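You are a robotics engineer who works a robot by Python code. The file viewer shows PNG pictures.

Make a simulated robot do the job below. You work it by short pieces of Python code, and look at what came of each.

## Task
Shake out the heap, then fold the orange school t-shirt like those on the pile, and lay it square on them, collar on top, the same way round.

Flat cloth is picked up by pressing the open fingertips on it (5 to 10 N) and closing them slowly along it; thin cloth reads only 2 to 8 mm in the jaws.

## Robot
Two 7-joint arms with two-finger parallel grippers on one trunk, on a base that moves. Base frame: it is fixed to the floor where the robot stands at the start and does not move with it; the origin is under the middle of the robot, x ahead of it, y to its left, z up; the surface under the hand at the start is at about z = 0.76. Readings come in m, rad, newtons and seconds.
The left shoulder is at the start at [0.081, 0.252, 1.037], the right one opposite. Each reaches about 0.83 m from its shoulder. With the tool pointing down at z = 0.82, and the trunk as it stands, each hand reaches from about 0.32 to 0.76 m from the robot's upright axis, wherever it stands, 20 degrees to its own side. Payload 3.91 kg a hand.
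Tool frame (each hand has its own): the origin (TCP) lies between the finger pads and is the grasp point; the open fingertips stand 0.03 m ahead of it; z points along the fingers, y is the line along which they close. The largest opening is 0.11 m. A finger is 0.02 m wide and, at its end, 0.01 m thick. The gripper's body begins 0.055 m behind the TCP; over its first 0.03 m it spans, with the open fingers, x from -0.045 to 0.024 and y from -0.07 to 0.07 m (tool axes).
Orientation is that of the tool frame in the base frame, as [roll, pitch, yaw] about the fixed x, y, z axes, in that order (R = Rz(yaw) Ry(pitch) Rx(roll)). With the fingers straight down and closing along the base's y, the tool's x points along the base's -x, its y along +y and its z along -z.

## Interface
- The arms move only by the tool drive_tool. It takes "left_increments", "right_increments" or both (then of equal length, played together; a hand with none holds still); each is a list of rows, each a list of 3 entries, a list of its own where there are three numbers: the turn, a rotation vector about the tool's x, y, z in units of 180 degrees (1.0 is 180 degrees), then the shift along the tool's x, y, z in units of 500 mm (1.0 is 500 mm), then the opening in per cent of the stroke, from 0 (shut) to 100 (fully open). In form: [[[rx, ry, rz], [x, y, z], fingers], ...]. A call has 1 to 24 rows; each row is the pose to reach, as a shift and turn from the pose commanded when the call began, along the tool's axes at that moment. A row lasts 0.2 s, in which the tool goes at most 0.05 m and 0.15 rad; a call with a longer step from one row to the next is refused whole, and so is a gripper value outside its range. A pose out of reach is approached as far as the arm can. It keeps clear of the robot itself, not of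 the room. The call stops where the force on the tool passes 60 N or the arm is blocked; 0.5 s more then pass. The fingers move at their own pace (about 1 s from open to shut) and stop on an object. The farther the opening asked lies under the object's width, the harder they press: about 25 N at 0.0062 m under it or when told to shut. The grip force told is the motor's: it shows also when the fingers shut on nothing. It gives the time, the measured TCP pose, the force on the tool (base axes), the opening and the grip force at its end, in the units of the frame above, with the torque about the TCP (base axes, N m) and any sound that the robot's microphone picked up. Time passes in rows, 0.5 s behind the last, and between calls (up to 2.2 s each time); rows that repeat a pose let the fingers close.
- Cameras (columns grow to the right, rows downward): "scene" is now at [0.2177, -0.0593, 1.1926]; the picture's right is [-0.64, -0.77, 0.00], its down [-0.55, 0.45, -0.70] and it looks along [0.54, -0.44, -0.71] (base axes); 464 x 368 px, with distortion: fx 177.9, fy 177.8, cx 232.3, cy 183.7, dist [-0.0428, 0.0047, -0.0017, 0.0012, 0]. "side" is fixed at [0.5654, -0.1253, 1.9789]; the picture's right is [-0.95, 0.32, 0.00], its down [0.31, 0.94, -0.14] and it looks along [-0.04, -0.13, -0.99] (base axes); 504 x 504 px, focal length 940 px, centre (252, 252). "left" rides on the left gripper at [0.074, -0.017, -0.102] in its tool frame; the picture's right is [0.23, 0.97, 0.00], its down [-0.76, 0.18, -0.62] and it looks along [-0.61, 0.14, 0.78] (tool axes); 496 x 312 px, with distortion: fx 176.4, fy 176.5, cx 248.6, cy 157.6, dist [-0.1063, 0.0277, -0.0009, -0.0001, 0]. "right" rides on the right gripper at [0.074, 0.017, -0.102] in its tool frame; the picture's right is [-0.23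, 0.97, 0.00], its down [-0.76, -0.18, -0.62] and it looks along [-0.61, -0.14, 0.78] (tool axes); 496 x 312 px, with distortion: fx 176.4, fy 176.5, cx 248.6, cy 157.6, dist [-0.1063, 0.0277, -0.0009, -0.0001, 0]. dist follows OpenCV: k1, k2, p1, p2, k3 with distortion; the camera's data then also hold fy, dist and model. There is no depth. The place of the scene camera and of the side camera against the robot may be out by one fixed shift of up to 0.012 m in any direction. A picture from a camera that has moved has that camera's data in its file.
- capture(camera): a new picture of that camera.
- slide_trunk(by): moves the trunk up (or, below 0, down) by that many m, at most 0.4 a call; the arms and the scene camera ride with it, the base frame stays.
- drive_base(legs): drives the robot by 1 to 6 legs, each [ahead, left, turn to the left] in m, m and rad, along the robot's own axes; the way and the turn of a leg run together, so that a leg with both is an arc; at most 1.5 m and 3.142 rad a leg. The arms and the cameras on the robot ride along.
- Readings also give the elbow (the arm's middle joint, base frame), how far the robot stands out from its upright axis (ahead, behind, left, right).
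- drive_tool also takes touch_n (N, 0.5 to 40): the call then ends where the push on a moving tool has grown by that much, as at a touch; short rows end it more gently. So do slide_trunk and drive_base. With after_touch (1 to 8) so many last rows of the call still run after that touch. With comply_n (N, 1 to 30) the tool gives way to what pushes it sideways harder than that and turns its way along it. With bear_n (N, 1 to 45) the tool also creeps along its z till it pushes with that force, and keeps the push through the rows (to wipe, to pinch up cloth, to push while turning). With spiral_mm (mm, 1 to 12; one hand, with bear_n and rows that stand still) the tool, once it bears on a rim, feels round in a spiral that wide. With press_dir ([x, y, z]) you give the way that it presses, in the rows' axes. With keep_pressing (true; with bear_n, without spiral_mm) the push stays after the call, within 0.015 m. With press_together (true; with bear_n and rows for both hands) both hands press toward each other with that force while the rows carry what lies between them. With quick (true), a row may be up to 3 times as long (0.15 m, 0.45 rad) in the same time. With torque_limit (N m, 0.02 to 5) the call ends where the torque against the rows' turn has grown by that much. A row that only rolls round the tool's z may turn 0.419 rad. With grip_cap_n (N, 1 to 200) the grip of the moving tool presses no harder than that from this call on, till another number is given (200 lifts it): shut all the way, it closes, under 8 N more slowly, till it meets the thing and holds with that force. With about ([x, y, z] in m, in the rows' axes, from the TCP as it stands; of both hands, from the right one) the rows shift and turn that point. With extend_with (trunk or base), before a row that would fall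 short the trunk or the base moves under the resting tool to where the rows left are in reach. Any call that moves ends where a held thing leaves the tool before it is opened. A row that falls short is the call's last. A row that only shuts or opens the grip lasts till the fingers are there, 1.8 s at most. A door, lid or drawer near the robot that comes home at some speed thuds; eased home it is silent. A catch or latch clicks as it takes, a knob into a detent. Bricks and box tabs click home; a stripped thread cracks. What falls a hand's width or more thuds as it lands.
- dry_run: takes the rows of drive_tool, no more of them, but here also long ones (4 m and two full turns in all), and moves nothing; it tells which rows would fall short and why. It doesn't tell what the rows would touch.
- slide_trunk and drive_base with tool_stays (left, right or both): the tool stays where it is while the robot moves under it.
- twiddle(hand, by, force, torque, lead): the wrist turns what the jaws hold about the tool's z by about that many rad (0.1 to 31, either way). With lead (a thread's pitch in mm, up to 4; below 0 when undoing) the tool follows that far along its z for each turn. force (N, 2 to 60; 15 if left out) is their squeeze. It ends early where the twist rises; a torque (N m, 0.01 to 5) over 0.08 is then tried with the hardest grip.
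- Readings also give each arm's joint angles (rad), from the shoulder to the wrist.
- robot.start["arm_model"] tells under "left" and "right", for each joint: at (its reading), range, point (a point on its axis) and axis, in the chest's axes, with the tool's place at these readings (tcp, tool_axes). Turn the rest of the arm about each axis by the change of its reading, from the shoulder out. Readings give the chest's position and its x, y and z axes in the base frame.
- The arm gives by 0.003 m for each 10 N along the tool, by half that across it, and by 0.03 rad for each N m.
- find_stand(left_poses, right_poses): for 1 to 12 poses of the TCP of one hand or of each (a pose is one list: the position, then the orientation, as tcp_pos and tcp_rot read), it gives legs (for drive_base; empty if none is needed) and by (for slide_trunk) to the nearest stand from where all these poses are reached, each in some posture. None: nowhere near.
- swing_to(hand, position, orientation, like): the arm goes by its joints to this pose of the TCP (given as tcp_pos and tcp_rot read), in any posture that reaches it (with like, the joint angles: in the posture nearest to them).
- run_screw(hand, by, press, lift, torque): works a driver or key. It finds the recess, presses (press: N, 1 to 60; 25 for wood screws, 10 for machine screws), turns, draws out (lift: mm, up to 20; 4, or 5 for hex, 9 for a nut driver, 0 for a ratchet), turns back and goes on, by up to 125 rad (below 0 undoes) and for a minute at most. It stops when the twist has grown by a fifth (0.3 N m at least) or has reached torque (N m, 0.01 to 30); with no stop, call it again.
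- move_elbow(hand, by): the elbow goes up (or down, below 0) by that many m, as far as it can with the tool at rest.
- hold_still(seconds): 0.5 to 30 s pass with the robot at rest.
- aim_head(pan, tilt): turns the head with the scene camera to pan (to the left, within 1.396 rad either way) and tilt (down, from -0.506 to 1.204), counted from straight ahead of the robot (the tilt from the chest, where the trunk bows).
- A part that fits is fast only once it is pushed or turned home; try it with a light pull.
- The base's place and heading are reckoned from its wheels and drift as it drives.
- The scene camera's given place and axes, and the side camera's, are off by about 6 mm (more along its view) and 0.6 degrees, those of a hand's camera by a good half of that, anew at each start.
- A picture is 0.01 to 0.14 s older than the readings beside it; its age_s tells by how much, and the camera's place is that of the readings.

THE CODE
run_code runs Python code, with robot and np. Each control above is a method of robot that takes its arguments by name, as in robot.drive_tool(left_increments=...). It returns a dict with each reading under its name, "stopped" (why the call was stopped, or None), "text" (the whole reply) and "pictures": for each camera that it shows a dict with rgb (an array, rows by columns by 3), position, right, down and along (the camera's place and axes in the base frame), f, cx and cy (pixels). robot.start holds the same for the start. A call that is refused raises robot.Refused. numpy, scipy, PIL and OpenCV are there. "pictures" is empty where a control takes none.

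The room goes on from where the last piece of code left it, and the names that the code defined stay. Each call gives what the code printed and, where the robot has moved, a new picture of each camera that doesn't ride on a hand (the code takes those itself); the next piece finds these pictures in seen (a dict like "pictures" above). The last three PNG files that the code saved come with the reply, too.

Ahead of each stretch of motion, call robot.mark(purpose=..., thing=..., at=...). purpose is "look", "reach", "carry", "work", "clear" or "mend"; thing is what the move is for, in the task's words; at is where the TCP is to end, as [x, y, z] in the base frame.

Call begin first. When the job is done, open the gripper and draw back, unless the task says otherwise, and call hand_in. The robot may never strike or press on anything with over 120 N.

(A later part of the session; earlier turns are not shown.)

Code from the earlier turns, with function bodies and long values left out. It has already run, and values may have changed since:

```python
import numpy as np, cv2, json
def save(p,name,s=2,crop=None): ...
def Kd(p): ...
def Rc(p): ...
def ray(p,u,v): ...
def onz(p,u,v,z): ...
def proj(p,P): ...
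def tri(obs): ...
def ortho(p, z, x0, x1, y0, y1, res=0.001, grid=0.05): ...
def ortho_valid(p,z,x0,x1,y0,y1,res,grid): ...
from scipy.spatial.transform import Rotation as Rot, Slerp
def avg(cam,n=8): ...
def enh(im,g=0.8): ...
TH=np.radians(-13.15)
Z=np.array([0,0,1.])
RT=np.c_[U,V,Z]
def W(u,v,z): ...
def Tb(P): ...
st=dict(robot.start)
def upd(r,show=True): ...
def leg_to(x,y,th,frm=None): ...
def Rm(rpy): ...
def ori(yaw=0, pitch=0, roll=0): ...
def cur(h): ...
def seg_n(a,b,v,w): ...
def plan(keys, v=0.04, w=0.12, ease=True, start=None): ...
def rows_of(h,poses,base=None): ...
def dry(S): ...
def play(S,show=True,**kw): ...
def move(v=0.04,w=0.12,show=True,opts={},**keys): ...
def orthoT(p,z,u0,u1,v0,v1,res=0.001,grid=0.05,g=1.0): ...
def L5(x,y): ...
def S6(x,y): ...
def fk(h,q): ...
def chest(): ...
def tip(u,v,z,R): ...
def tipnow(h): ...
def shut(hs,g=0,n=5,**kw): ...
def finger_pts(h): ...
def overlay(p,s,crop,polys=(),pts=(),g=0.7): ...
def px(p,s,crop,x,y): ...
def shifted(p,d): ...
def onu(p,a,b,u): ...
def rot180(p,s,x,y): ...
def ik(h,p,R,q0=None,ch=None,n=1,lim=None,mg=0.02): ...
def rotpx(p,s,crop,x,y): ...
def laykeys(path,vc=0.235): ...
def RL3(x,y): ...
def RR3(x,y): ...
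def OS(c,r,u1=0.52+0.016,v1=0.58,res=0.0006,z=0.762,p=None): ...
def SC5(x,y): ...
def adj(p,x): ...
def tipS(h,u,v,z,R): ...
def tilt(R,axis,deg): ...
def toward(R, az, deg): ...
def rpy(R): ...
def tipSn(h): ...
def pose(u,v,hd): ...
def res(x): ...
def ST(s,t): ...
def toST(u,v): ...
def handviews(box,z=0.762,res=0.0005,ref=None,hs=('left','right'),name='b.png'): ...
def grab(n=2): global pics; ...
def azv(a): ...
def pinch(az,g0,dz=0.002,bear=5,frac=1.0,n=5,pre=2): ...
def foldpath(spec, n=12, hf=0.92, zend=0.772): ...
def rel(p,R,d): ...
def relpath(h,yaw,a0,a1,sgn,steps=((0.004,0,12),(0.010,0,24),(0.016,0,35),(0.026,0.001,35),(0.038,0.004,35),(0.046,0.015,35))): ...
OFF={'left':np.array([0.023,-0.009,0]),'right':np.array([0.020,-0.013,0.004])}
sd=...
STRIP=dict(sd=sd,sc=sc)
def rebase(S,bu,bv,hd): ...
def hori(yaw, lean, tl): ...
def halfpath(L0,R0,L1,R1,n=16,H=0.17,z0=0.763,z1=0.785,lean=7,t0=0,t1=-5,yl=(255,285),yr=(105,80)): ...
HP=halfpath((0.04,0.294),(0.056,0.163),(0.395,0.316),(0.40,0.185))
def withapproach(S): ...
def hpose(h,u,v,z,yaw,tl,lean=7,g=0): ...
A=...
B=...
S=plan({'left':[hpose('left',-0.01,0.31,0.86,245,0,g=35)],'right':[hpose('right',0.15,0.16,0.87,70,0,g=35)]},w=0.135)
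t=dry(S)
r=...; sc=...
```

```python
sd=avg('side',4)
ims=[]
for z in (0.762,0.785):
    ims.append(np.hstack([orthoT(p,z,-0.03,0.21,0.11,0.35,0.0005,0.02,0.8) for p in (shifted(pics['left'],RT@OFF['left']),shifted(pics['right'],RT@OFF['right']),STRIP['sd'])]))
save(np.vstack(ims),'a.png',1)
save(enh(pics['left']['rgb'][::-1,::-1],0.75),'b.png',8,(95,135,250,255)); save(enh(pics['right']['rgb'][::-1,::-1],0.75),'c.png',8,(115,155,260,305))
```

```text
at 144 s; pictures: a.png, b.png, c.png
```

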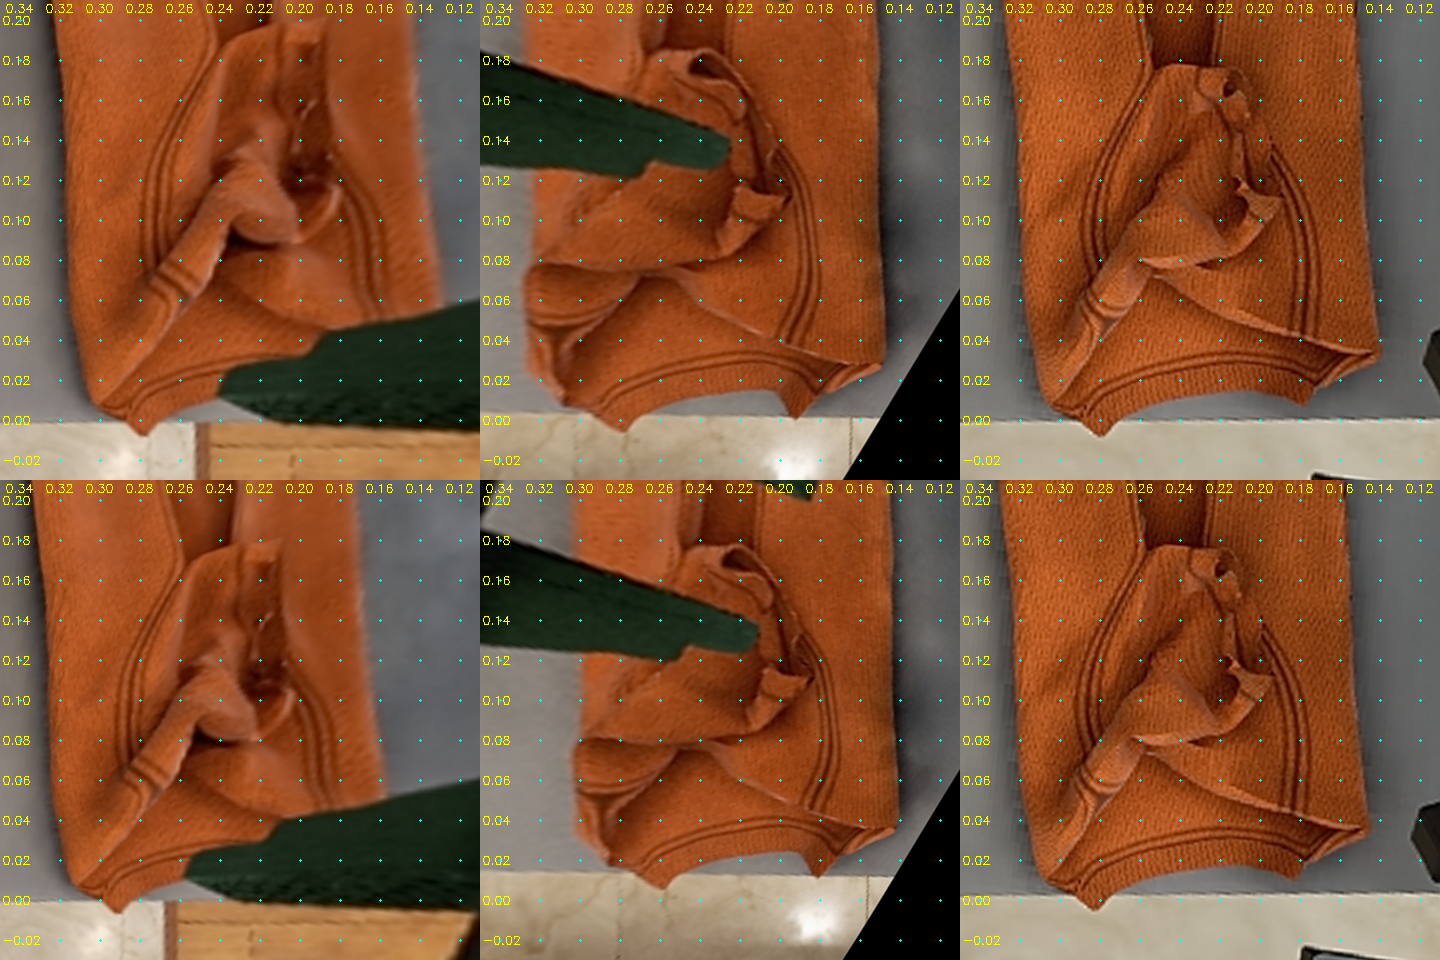

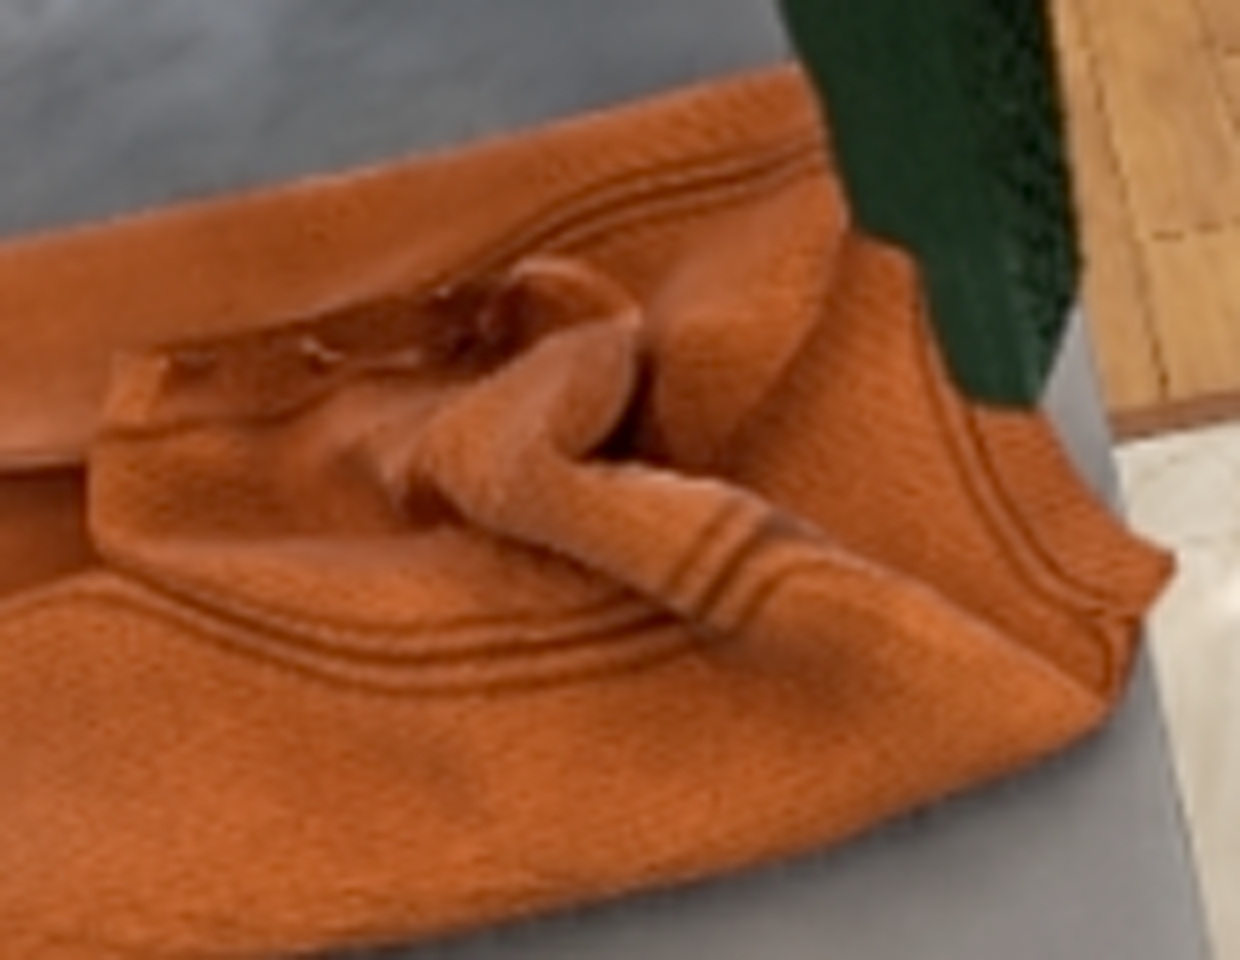

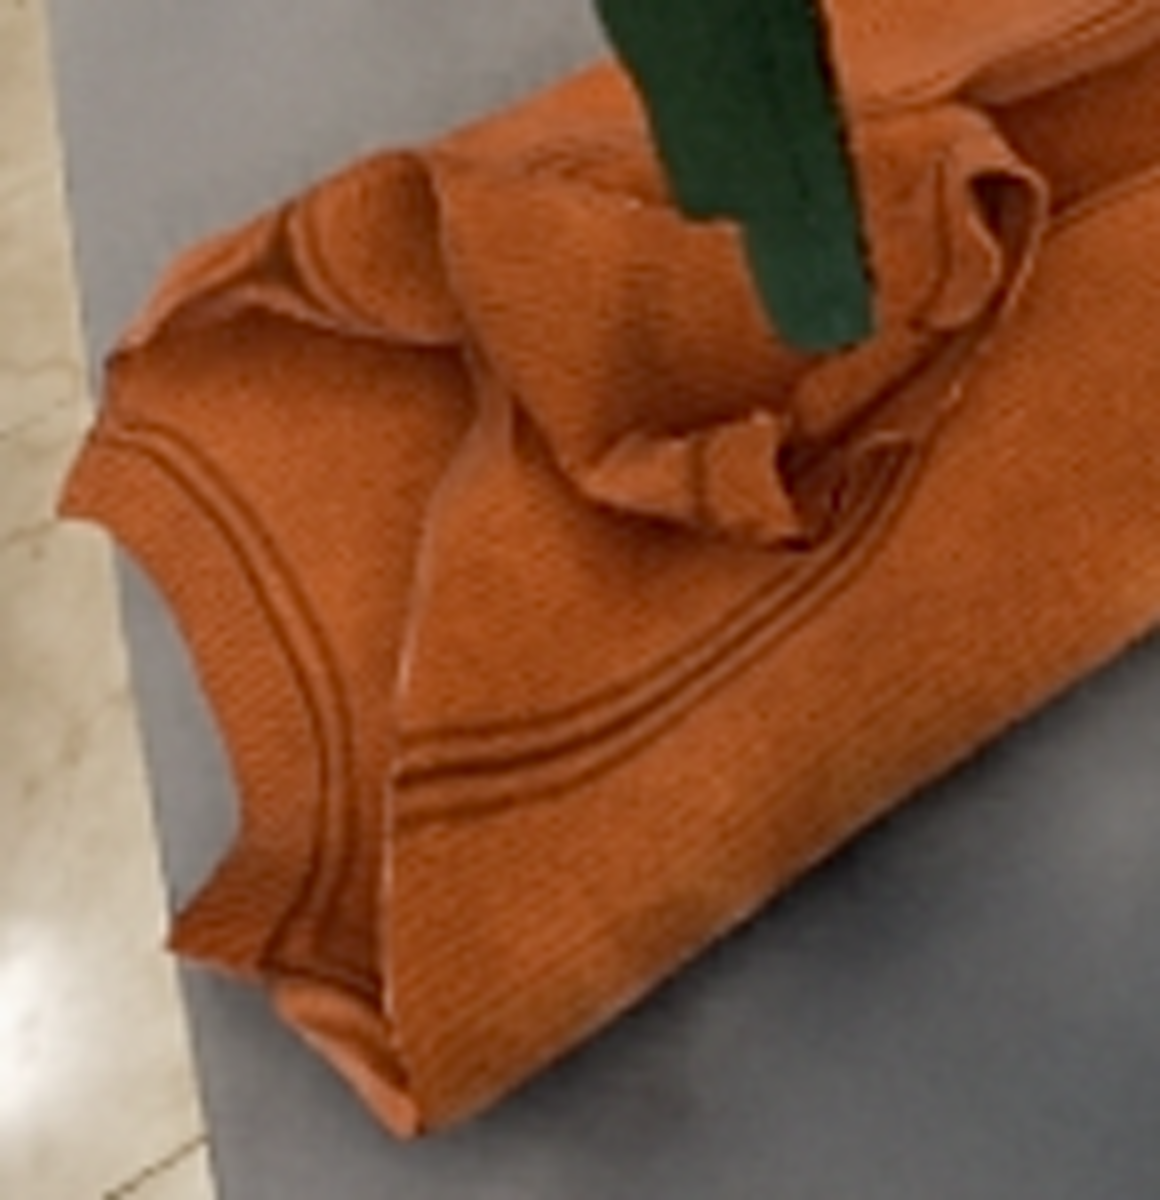

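```python
S=plan({'left':[hpose('left',0.07,0.32,0.815,258,0,g=25),hpose('left',0.088,0.305,0.779,260,0,g=22),hpose('left',0.072,0.272,0.778,260,0,g=22),hpose('left',0.056,0.236,0.776,260,0,g=22),hpose('left',0.045,0.238,0.81,258,0,g=28),hpose('left',0.015,0.30,0.835,255,0,g=35)]},v=0.014)
t=dry(S); print(len(S['left']),t)
if 'short' not in t:
    robot.mark(purpose='work',thing='smooth the upper sleeve of the t-shirt flat',at=list(hpose('left',0.056,0.236,0.776,260,0)[0]))
    r=play(S); grab(3)
    save(enh(pics['left']['rgb'][::-1,::-1],0.75),'a.png',5,(60,120,320,290)); save(enh(pics['right']['rgb'][::-1,::-1],0.75),'c.png',8,(115,155,260,305))
```

```text
24 every row is in reach
t 149.1 stopped None
left tab [-0.0084  0.3125  0.8654] F [0.4, -0.2, -0.2] gap 0.0394 gf 0.0 q [2.203, 0.522, -1.6, 1.484, -1.433, 1.637, 0.705]
right tab [0.1298 0.1698 0.8954] F [0.1, 0.2, 0.5] gap 0.0382 gf 0.2 q [2.176, 0.195, -1.457, 1.916, -1.635, 1.691, -1.075]
at 149 s; pictures: scene, side, a.png, c.png
```

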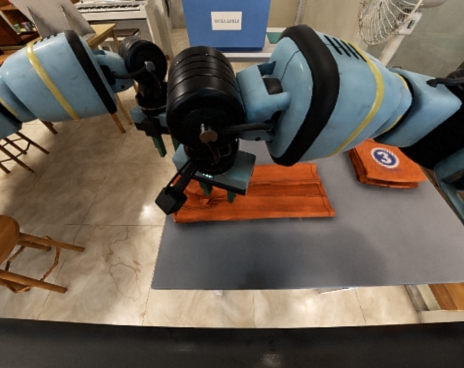

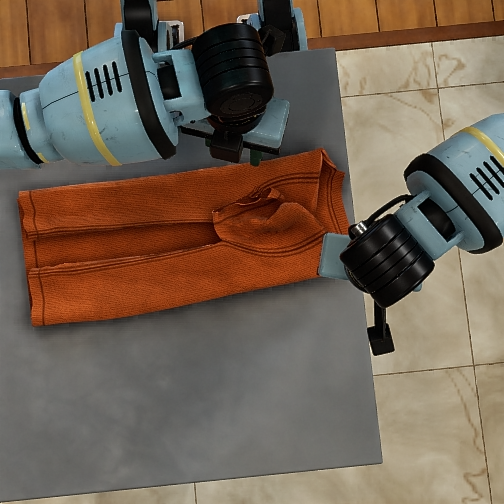

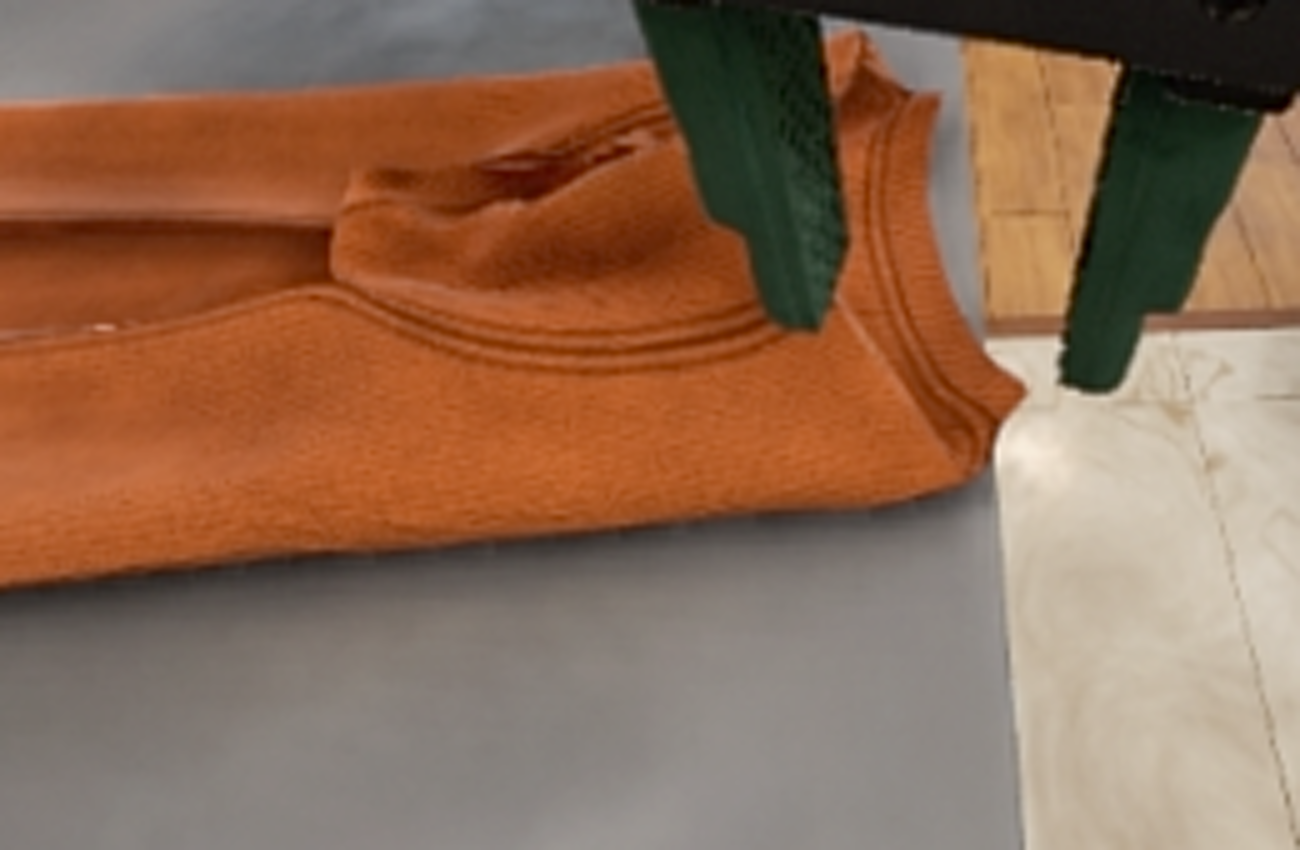

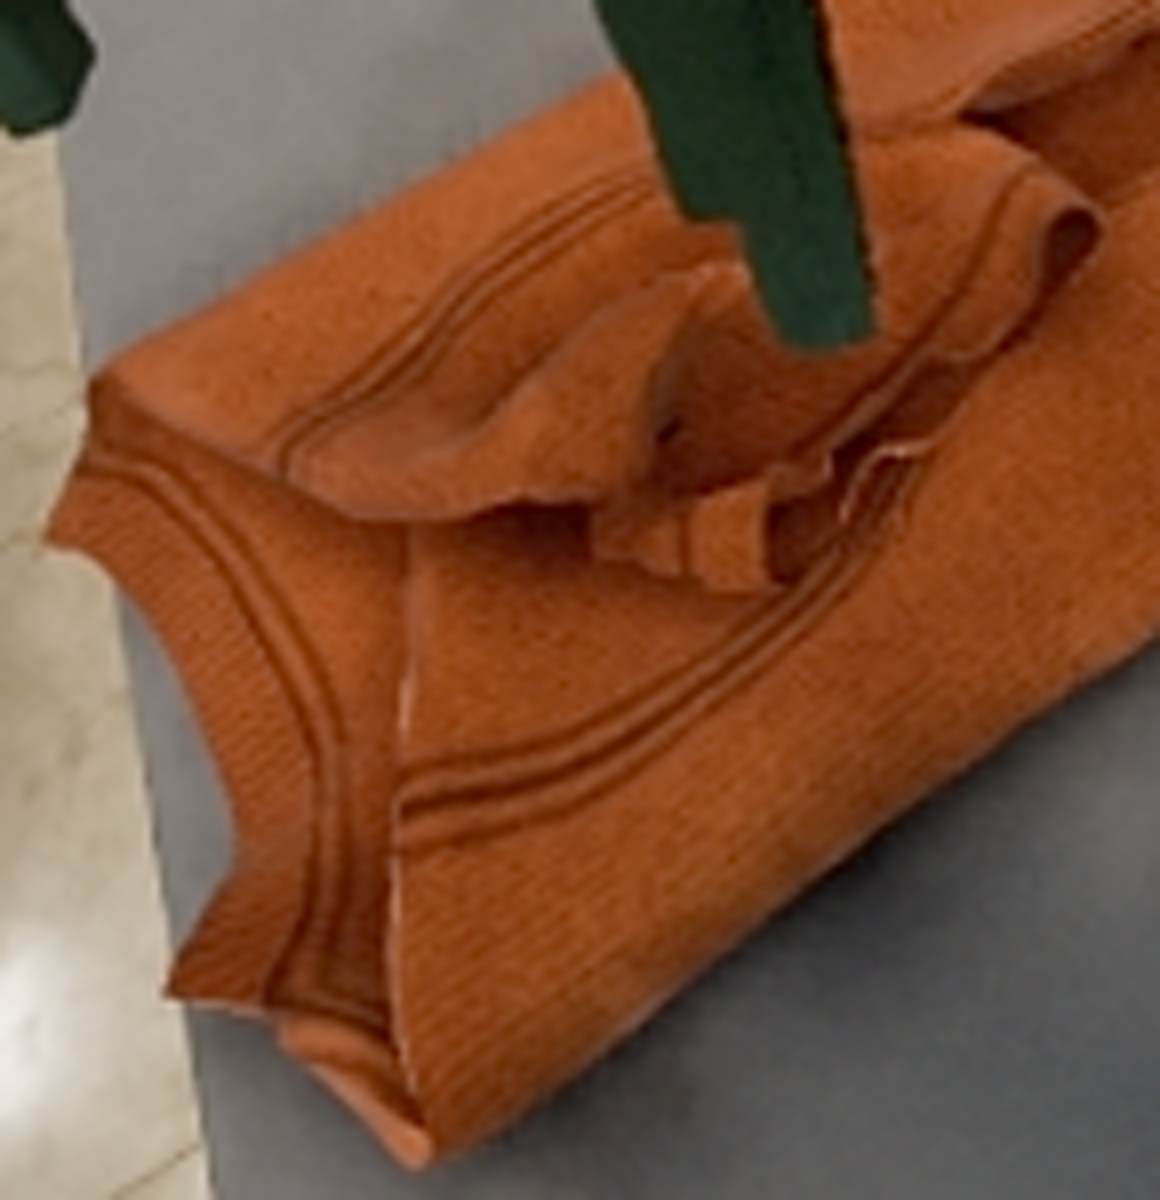

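```python
sd=avg('side',4); REF=sd
ims=[]
for z in (0.765,0.785):
    ims.append(np.hstack([orthoT(p,z,-0.03,0.21,0.11,0.35,0.0005,0.02,0.8) for p in (shifted(pics['left'],RT@OFF['left']),shifted(pics['right'],RT@OFF['right']),sd)]))
save(np.vstack(ims),'a.png',1)
```

```text
at 149 s; pictures: a.png
```

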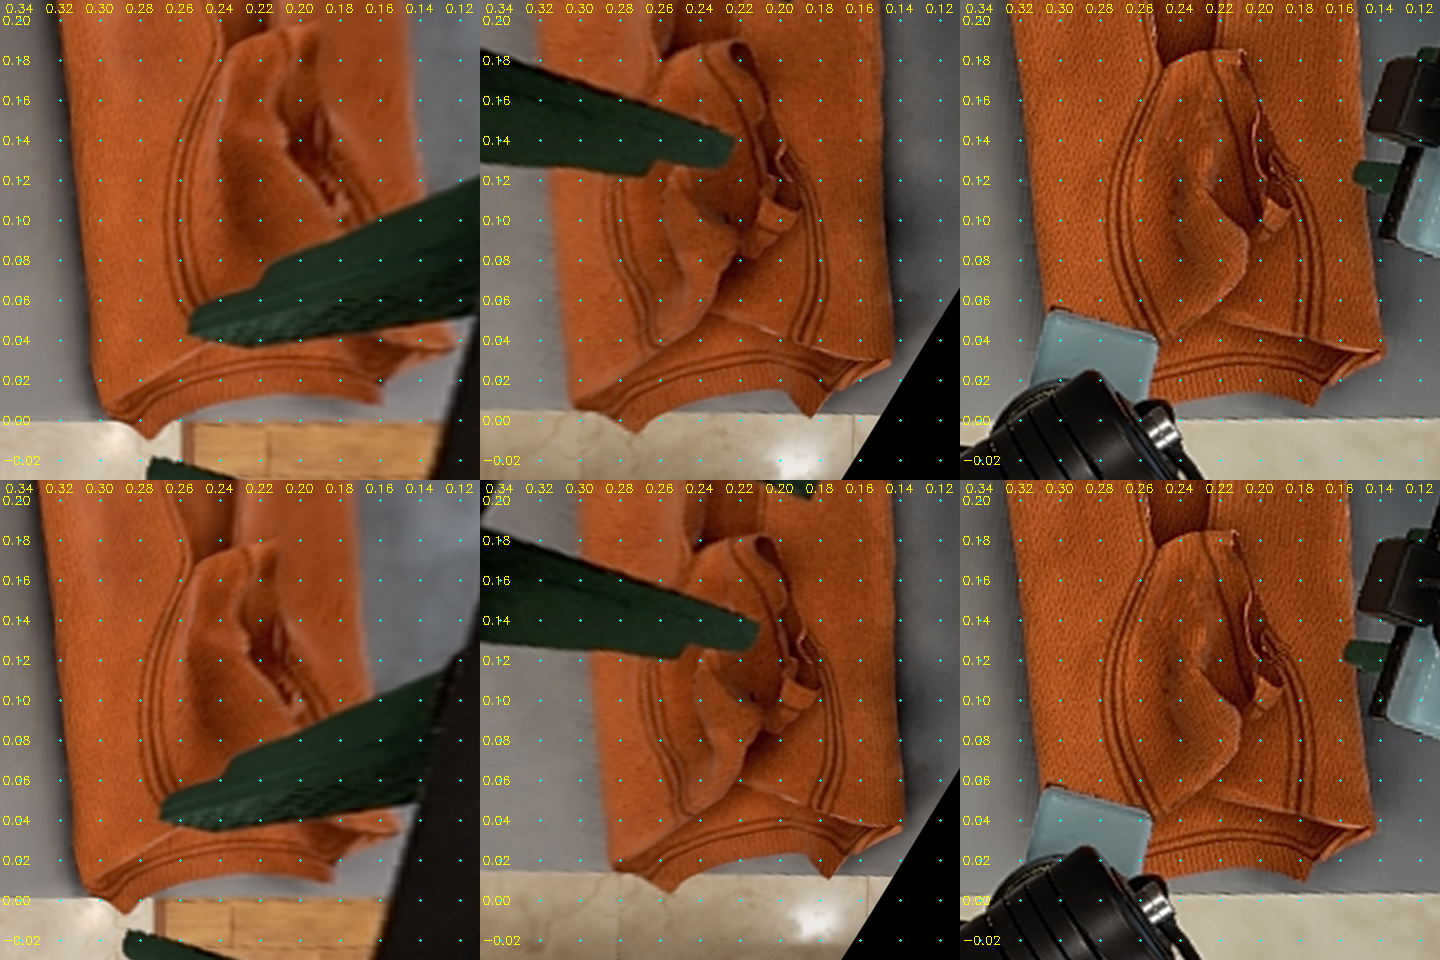

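```python
robot.mark(purpose='reach',thing='shoulders of the t-shirt, for the cross fold',at=list(hpose('left',0.014,0.2895,0.762,262,-2)[0]))
S=plan({'left':[hpose('left',0.014,0.292,0.82,262,-2,g=35),hpose('left',0.0135,0.2895,0.785,262,-2,g=35)],'right':[hpose('right',0.04,0.155,0.83,100,3,g=37),hpose('right',0.033,0.1555,0.785,103,3,g=37)]},v=0.03)
t=dry(S); print(len(S['left']),t)
if 'short' not in t:
    r=play(S); grab(3)
    handviews({'left':(-0.04,0.12,0.21,0.37),'right':(-0.04,0.12,0.08,0.24)},z=0.764,res=0.0003,ref=REF)
```

```text
7 every row is in reach
t 151.1 stopped None
left tab [-0.0089  0.3018  0.8148] F [0.3, -0.1, -0.1] gap 0.0394 gf 0.0 q [2.133, 0.52, -1.648, 1.515, -1.497, 1.583, 0.846]
right tab [0.0123 0.1644 0.8107] F [-0.1, 0.4, 0.3] gap 0.0412 gf 0.1 q [2.091, -0.188, -1.632, 1.506, -1.74, 1.59, -1.667]
at 151 s; pictures: scene, side, a.png, b.png
```

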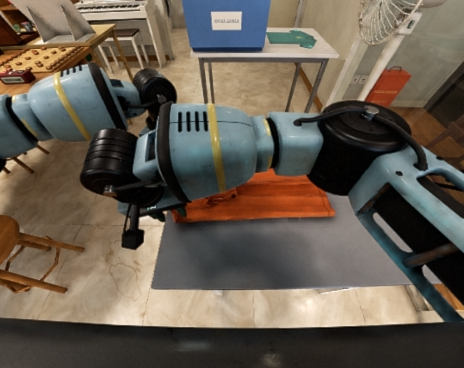

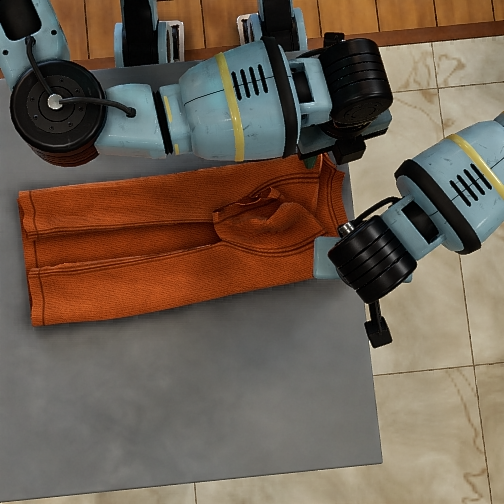

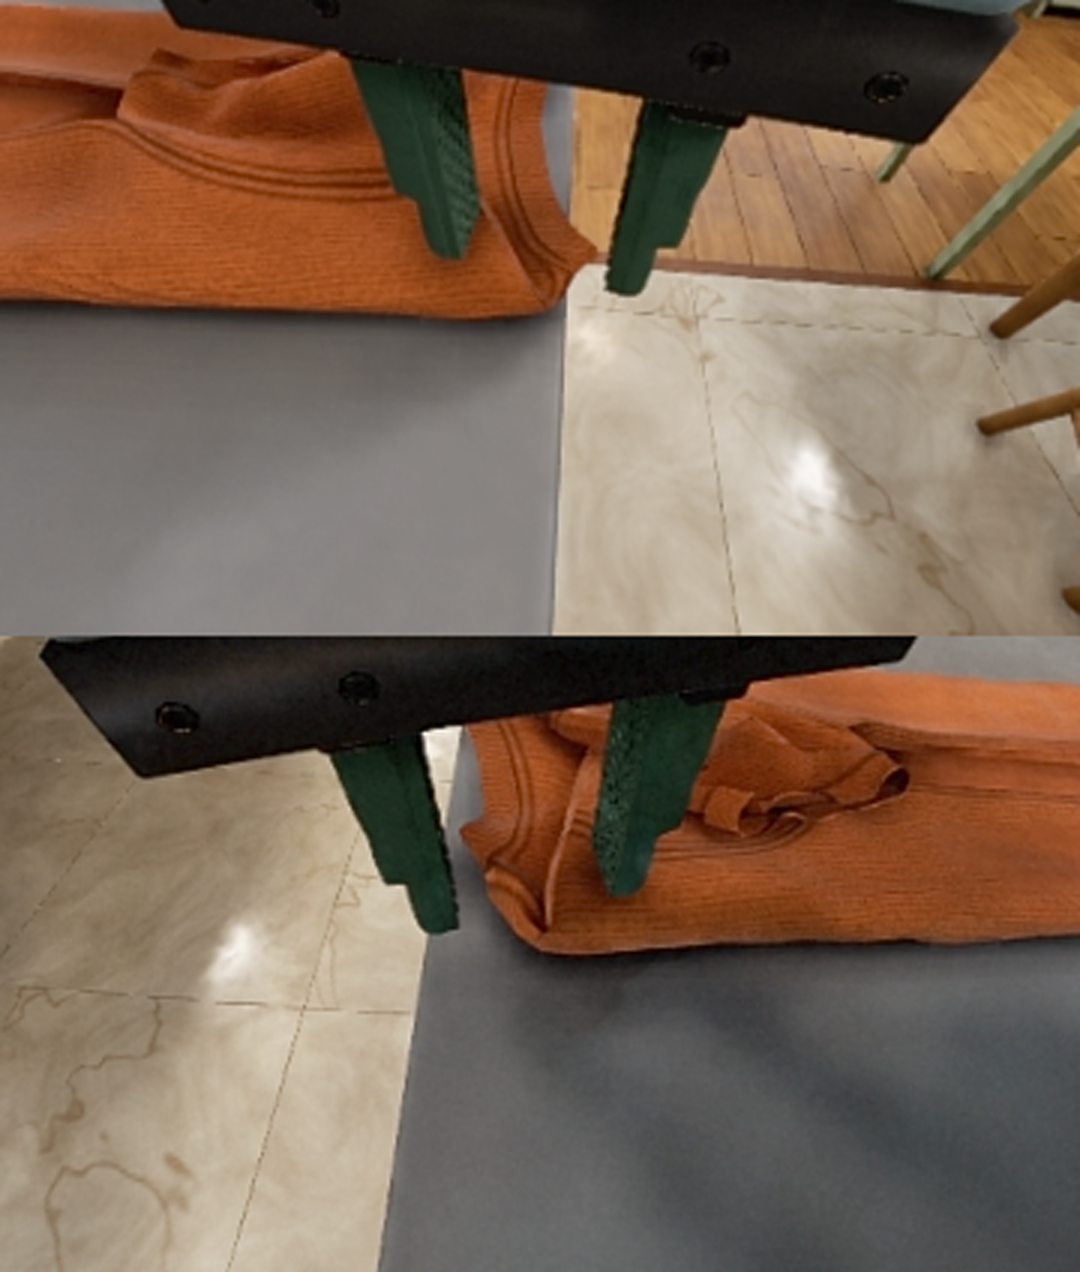

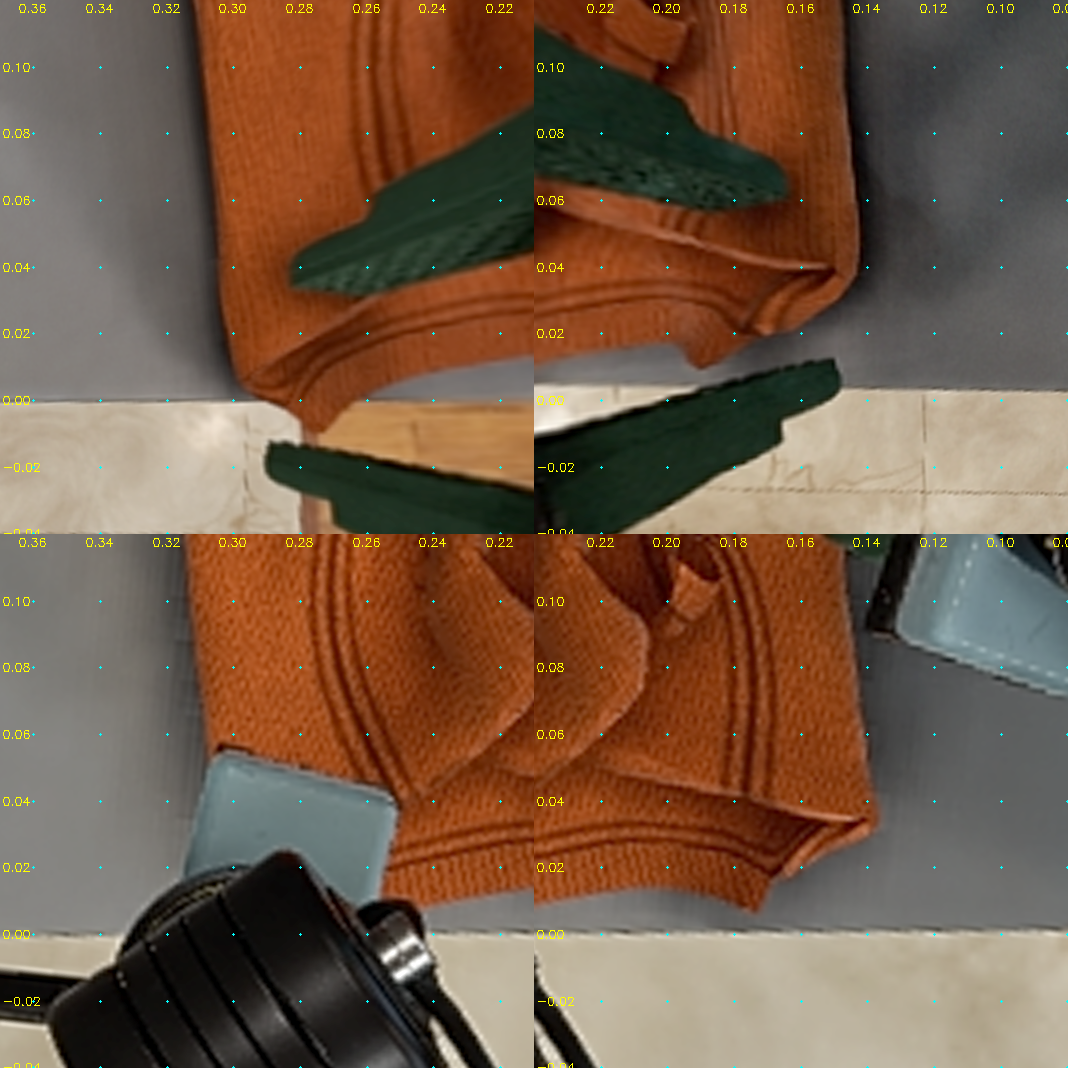

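```python
OFF['right']=np.array([0.017,-0.014,0.004])
r=move(left=[hpose('left',0.0135,0.288,0.770,262,-2,g=35)],right=[hpose('right',0.035,0.1555,0.770,103,3,g=37)],v=0.01,show=False)
r=pinch({'left':-8,'right':13},36,dz=0.0005,pre=6); print(tipSn('left'),tipSn('right')); grab()
```

```text
t 154.7 stopped None
left tab [0.0092 0.2972 0.7945] F [-1.0, 0.1, 5.0] gap 0.0022 gf 21.8 q [2.098, 0.482, -1.658, 1.517, -1.536, 1.548, 0.897]
right tab [0.033 0.17  0.789] F [-0.8, 0.1, 5.0] gap 0.0076 gf 5.7 q [2.065, -0.122, -1.672, 1.571, -1.784, 1.546, -1.667]
[0.0311 0.2847 0.7647] [0.0514 0.1598 0.7633]
at 155 s; pictures: scene, side, a.png
```

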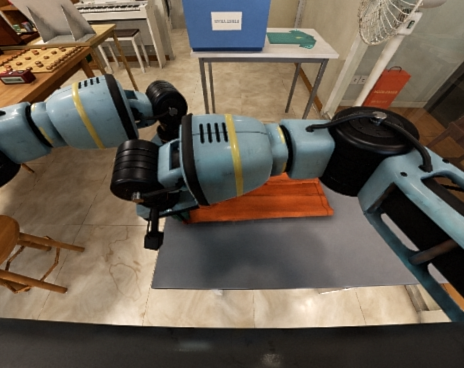

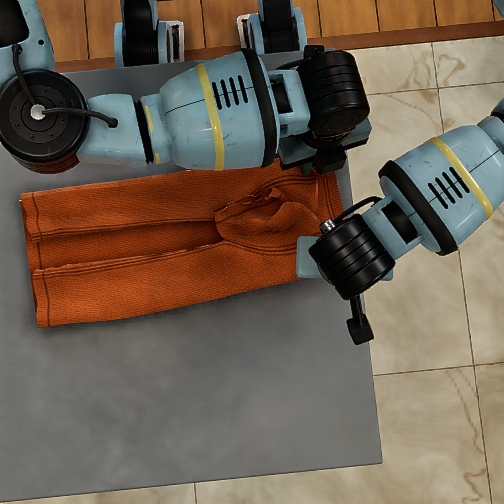

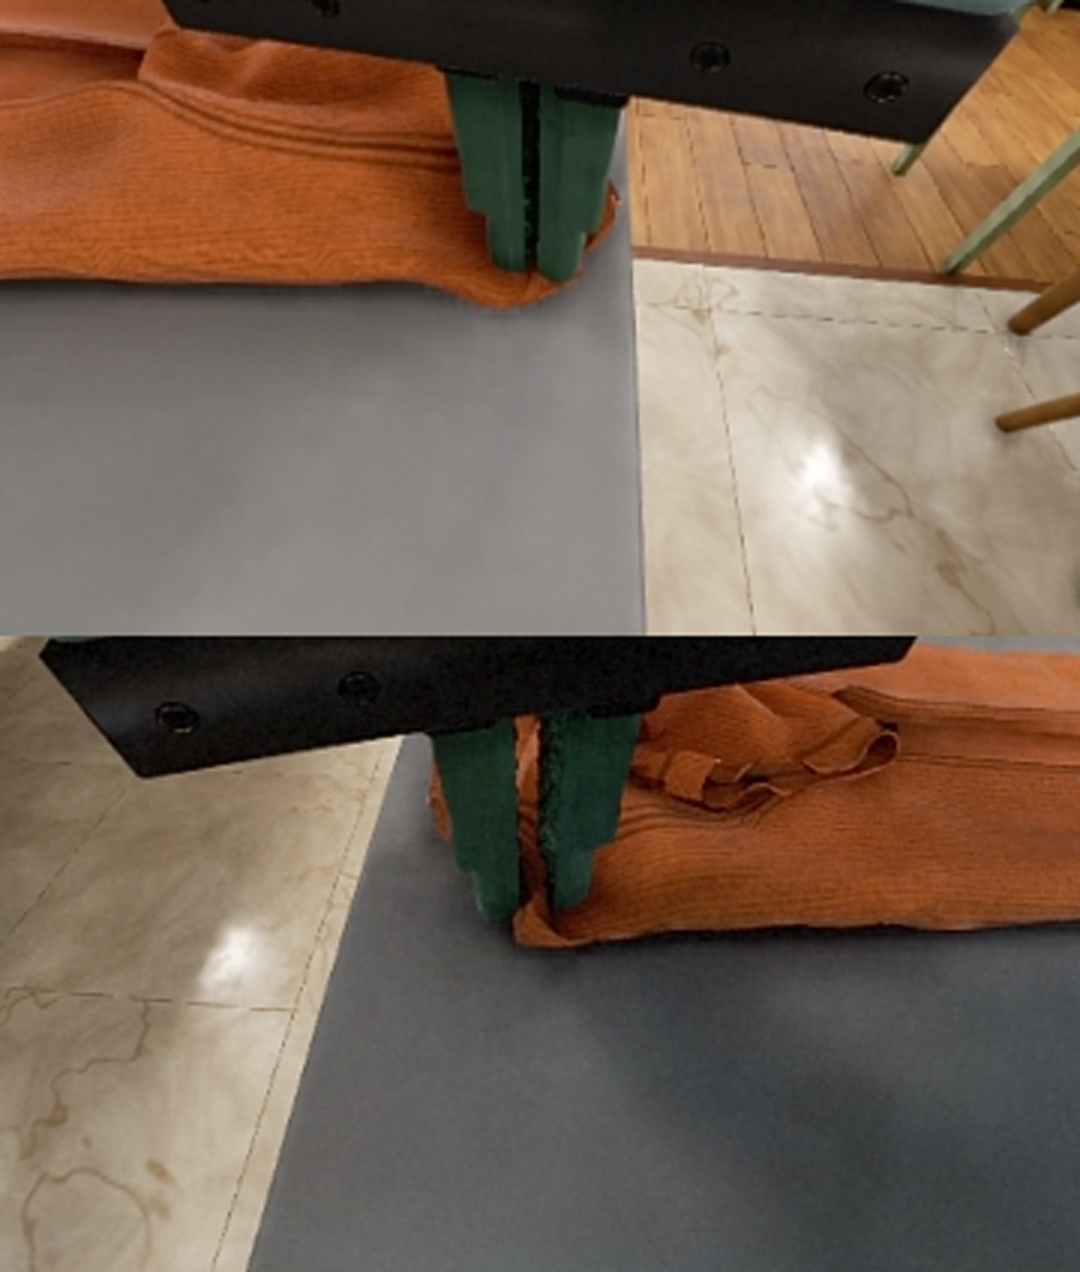

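```python
PL0=tipSn('left'); PR0=tipSn('right')
robot.mark(purpose='work',thing='fold the collar end of the t-shirt over onto the hem',at=list(hpose('left',0.41,0.305,0.785,275,-10)[0]))
S=plan({'left':[hpose('left',0.036,0.285,0.79,262,0),hpose('left',0.052,0.286,0.82,263,0)],'right':[hpose('right',0.056,0.160,0.79,102,2),hpose('right',0.071,0.161,0.82,101,0)]},v=0.015)
r=play(S); grab(2)
save(enh(pics['left']['rgb'][::-1,::-1],0.75),'b.png',7,(170,130,320,260))
```

```text
t 156.2 stopped None
left tab [0.0291 0.2987 0.8474] F [0.3, -0.2, -0.1] gap 0.002 gf 20.7 q [2.162, 0.456, -1.592, 1.504, -1.454, 1.614, 0.925]
right tab [0.0548 0.1723 0.8438] F [0.0, 0.5, -0.1] gap 0.0034 gf 24.8 q [2.135, -0.028, -1.573, 1.684, -1.71, 1.595, -1.616]
at 156 s; pictures: scene, side, a.png, b.png
```

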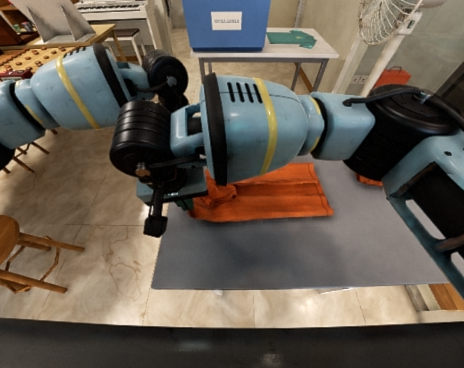

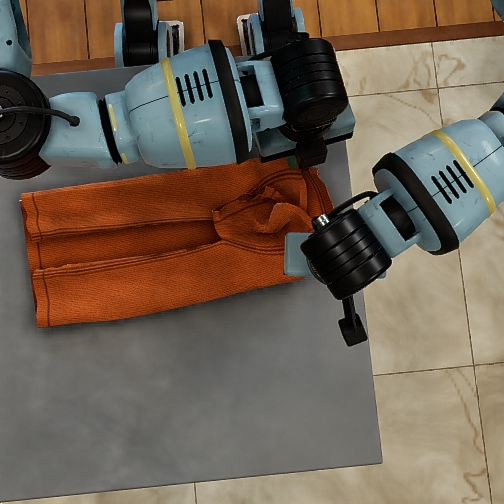

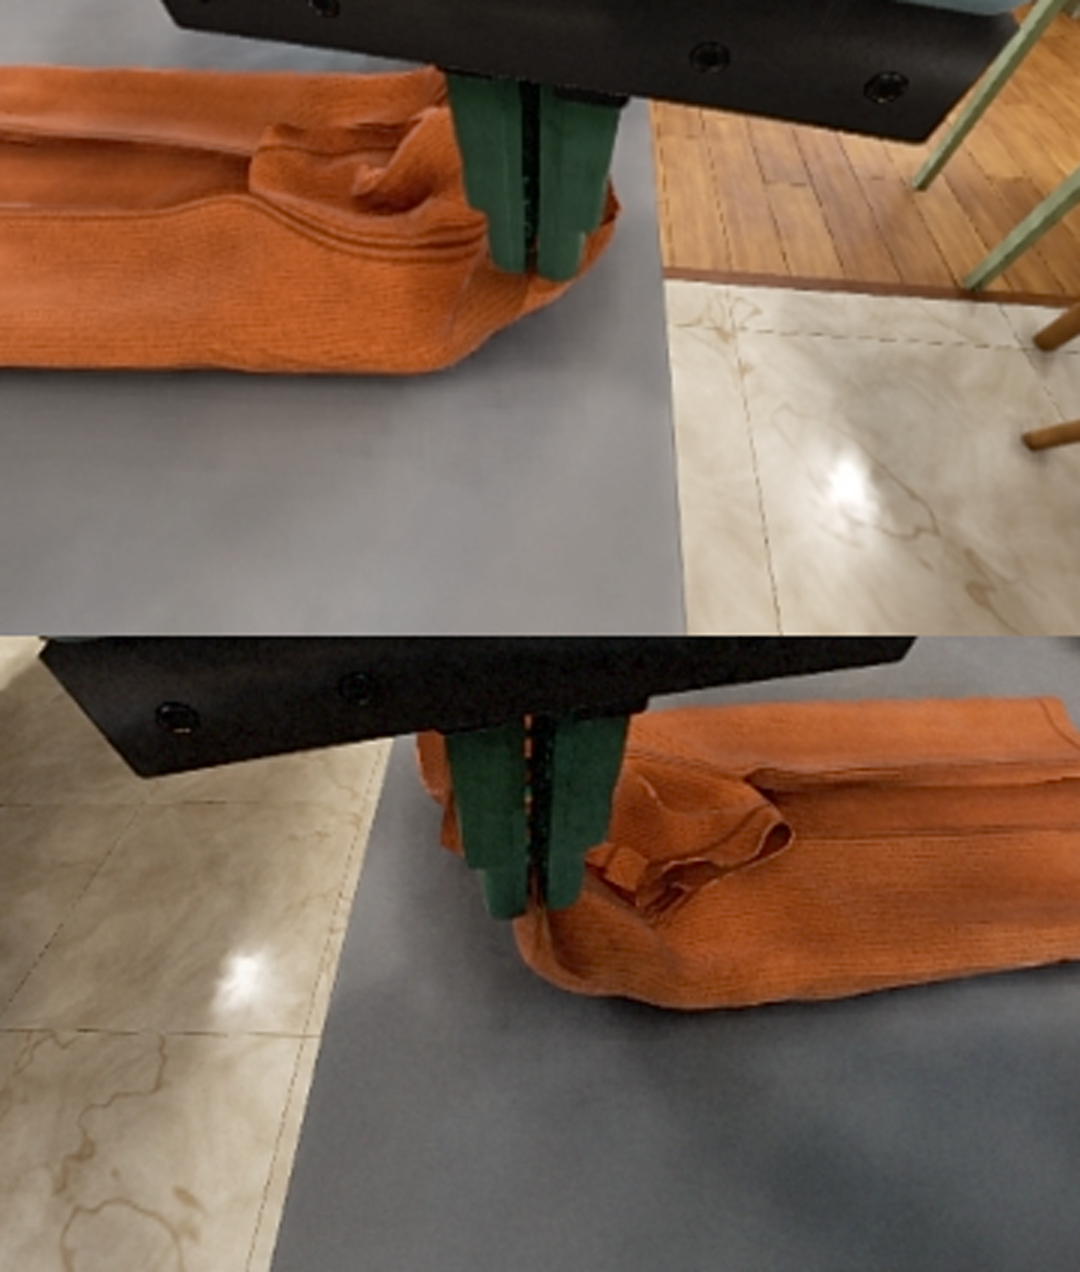

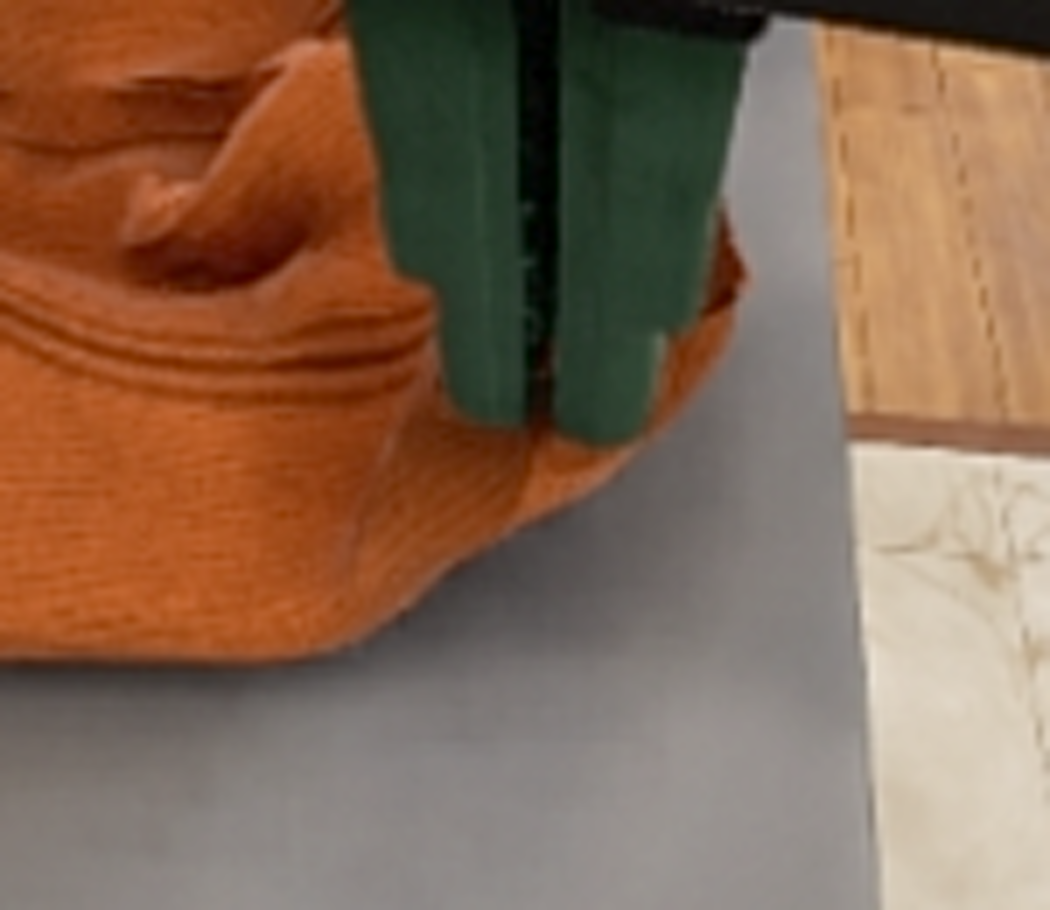

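```python
S=plan({'left':[hpose('left',0.078,0.288,0.86,265,-2),hpose('left',0.115,0.290,0.885,268,-5)],'right':[hpose('right',0.094,0.163,0.86,99,-2),hpose('right',0.128,0.165,0.885,96,-5)]},v=0.025)
t=dry(S); print(t)
r=play(S,show=False)
r=upd(robot.drive_base(legs=[[0.012,-0.205,0.0]])); print(tipSn('left'),tipSn('right'),Tb(list(r['robot x, y, heading'][:2])+[0]))
grab(2); sc=avg('scene',2); sd=avg('side',2)
save(orthoT(sd,0.765,0.1,0.52,0.03,0.48,0.0005,0.05,0.8),'b.png',1); save(enh(sc['rgb'],0.75),'c.png',5,(110,110,360,280))
```

```text
every row is in reach
t 160.3 stopped None
left tab [0.2957 0.3139 0.9143] F [0.3, -0.3, 0.0] gap 0.002 gf 21.2 q [2.279, 0.225, -1.566, 1.321, -1.393, 1.763, 1.077]
right tab [0.3149 0.1868 0.9098] F [0.1, 0.2, -0.1] gap 0.0034 gf 24.7 q [2.194, 0.197, -1.433, 1.892, -1.621, 1.623, -1.553]
[0.3162 0.3012 0.8846] [0.3291 0.1764 0.8841] [ 0.3527 -0.2401  0.    ]
at 160 s; pictures: scene, side, a.png, b.png, c.png
```

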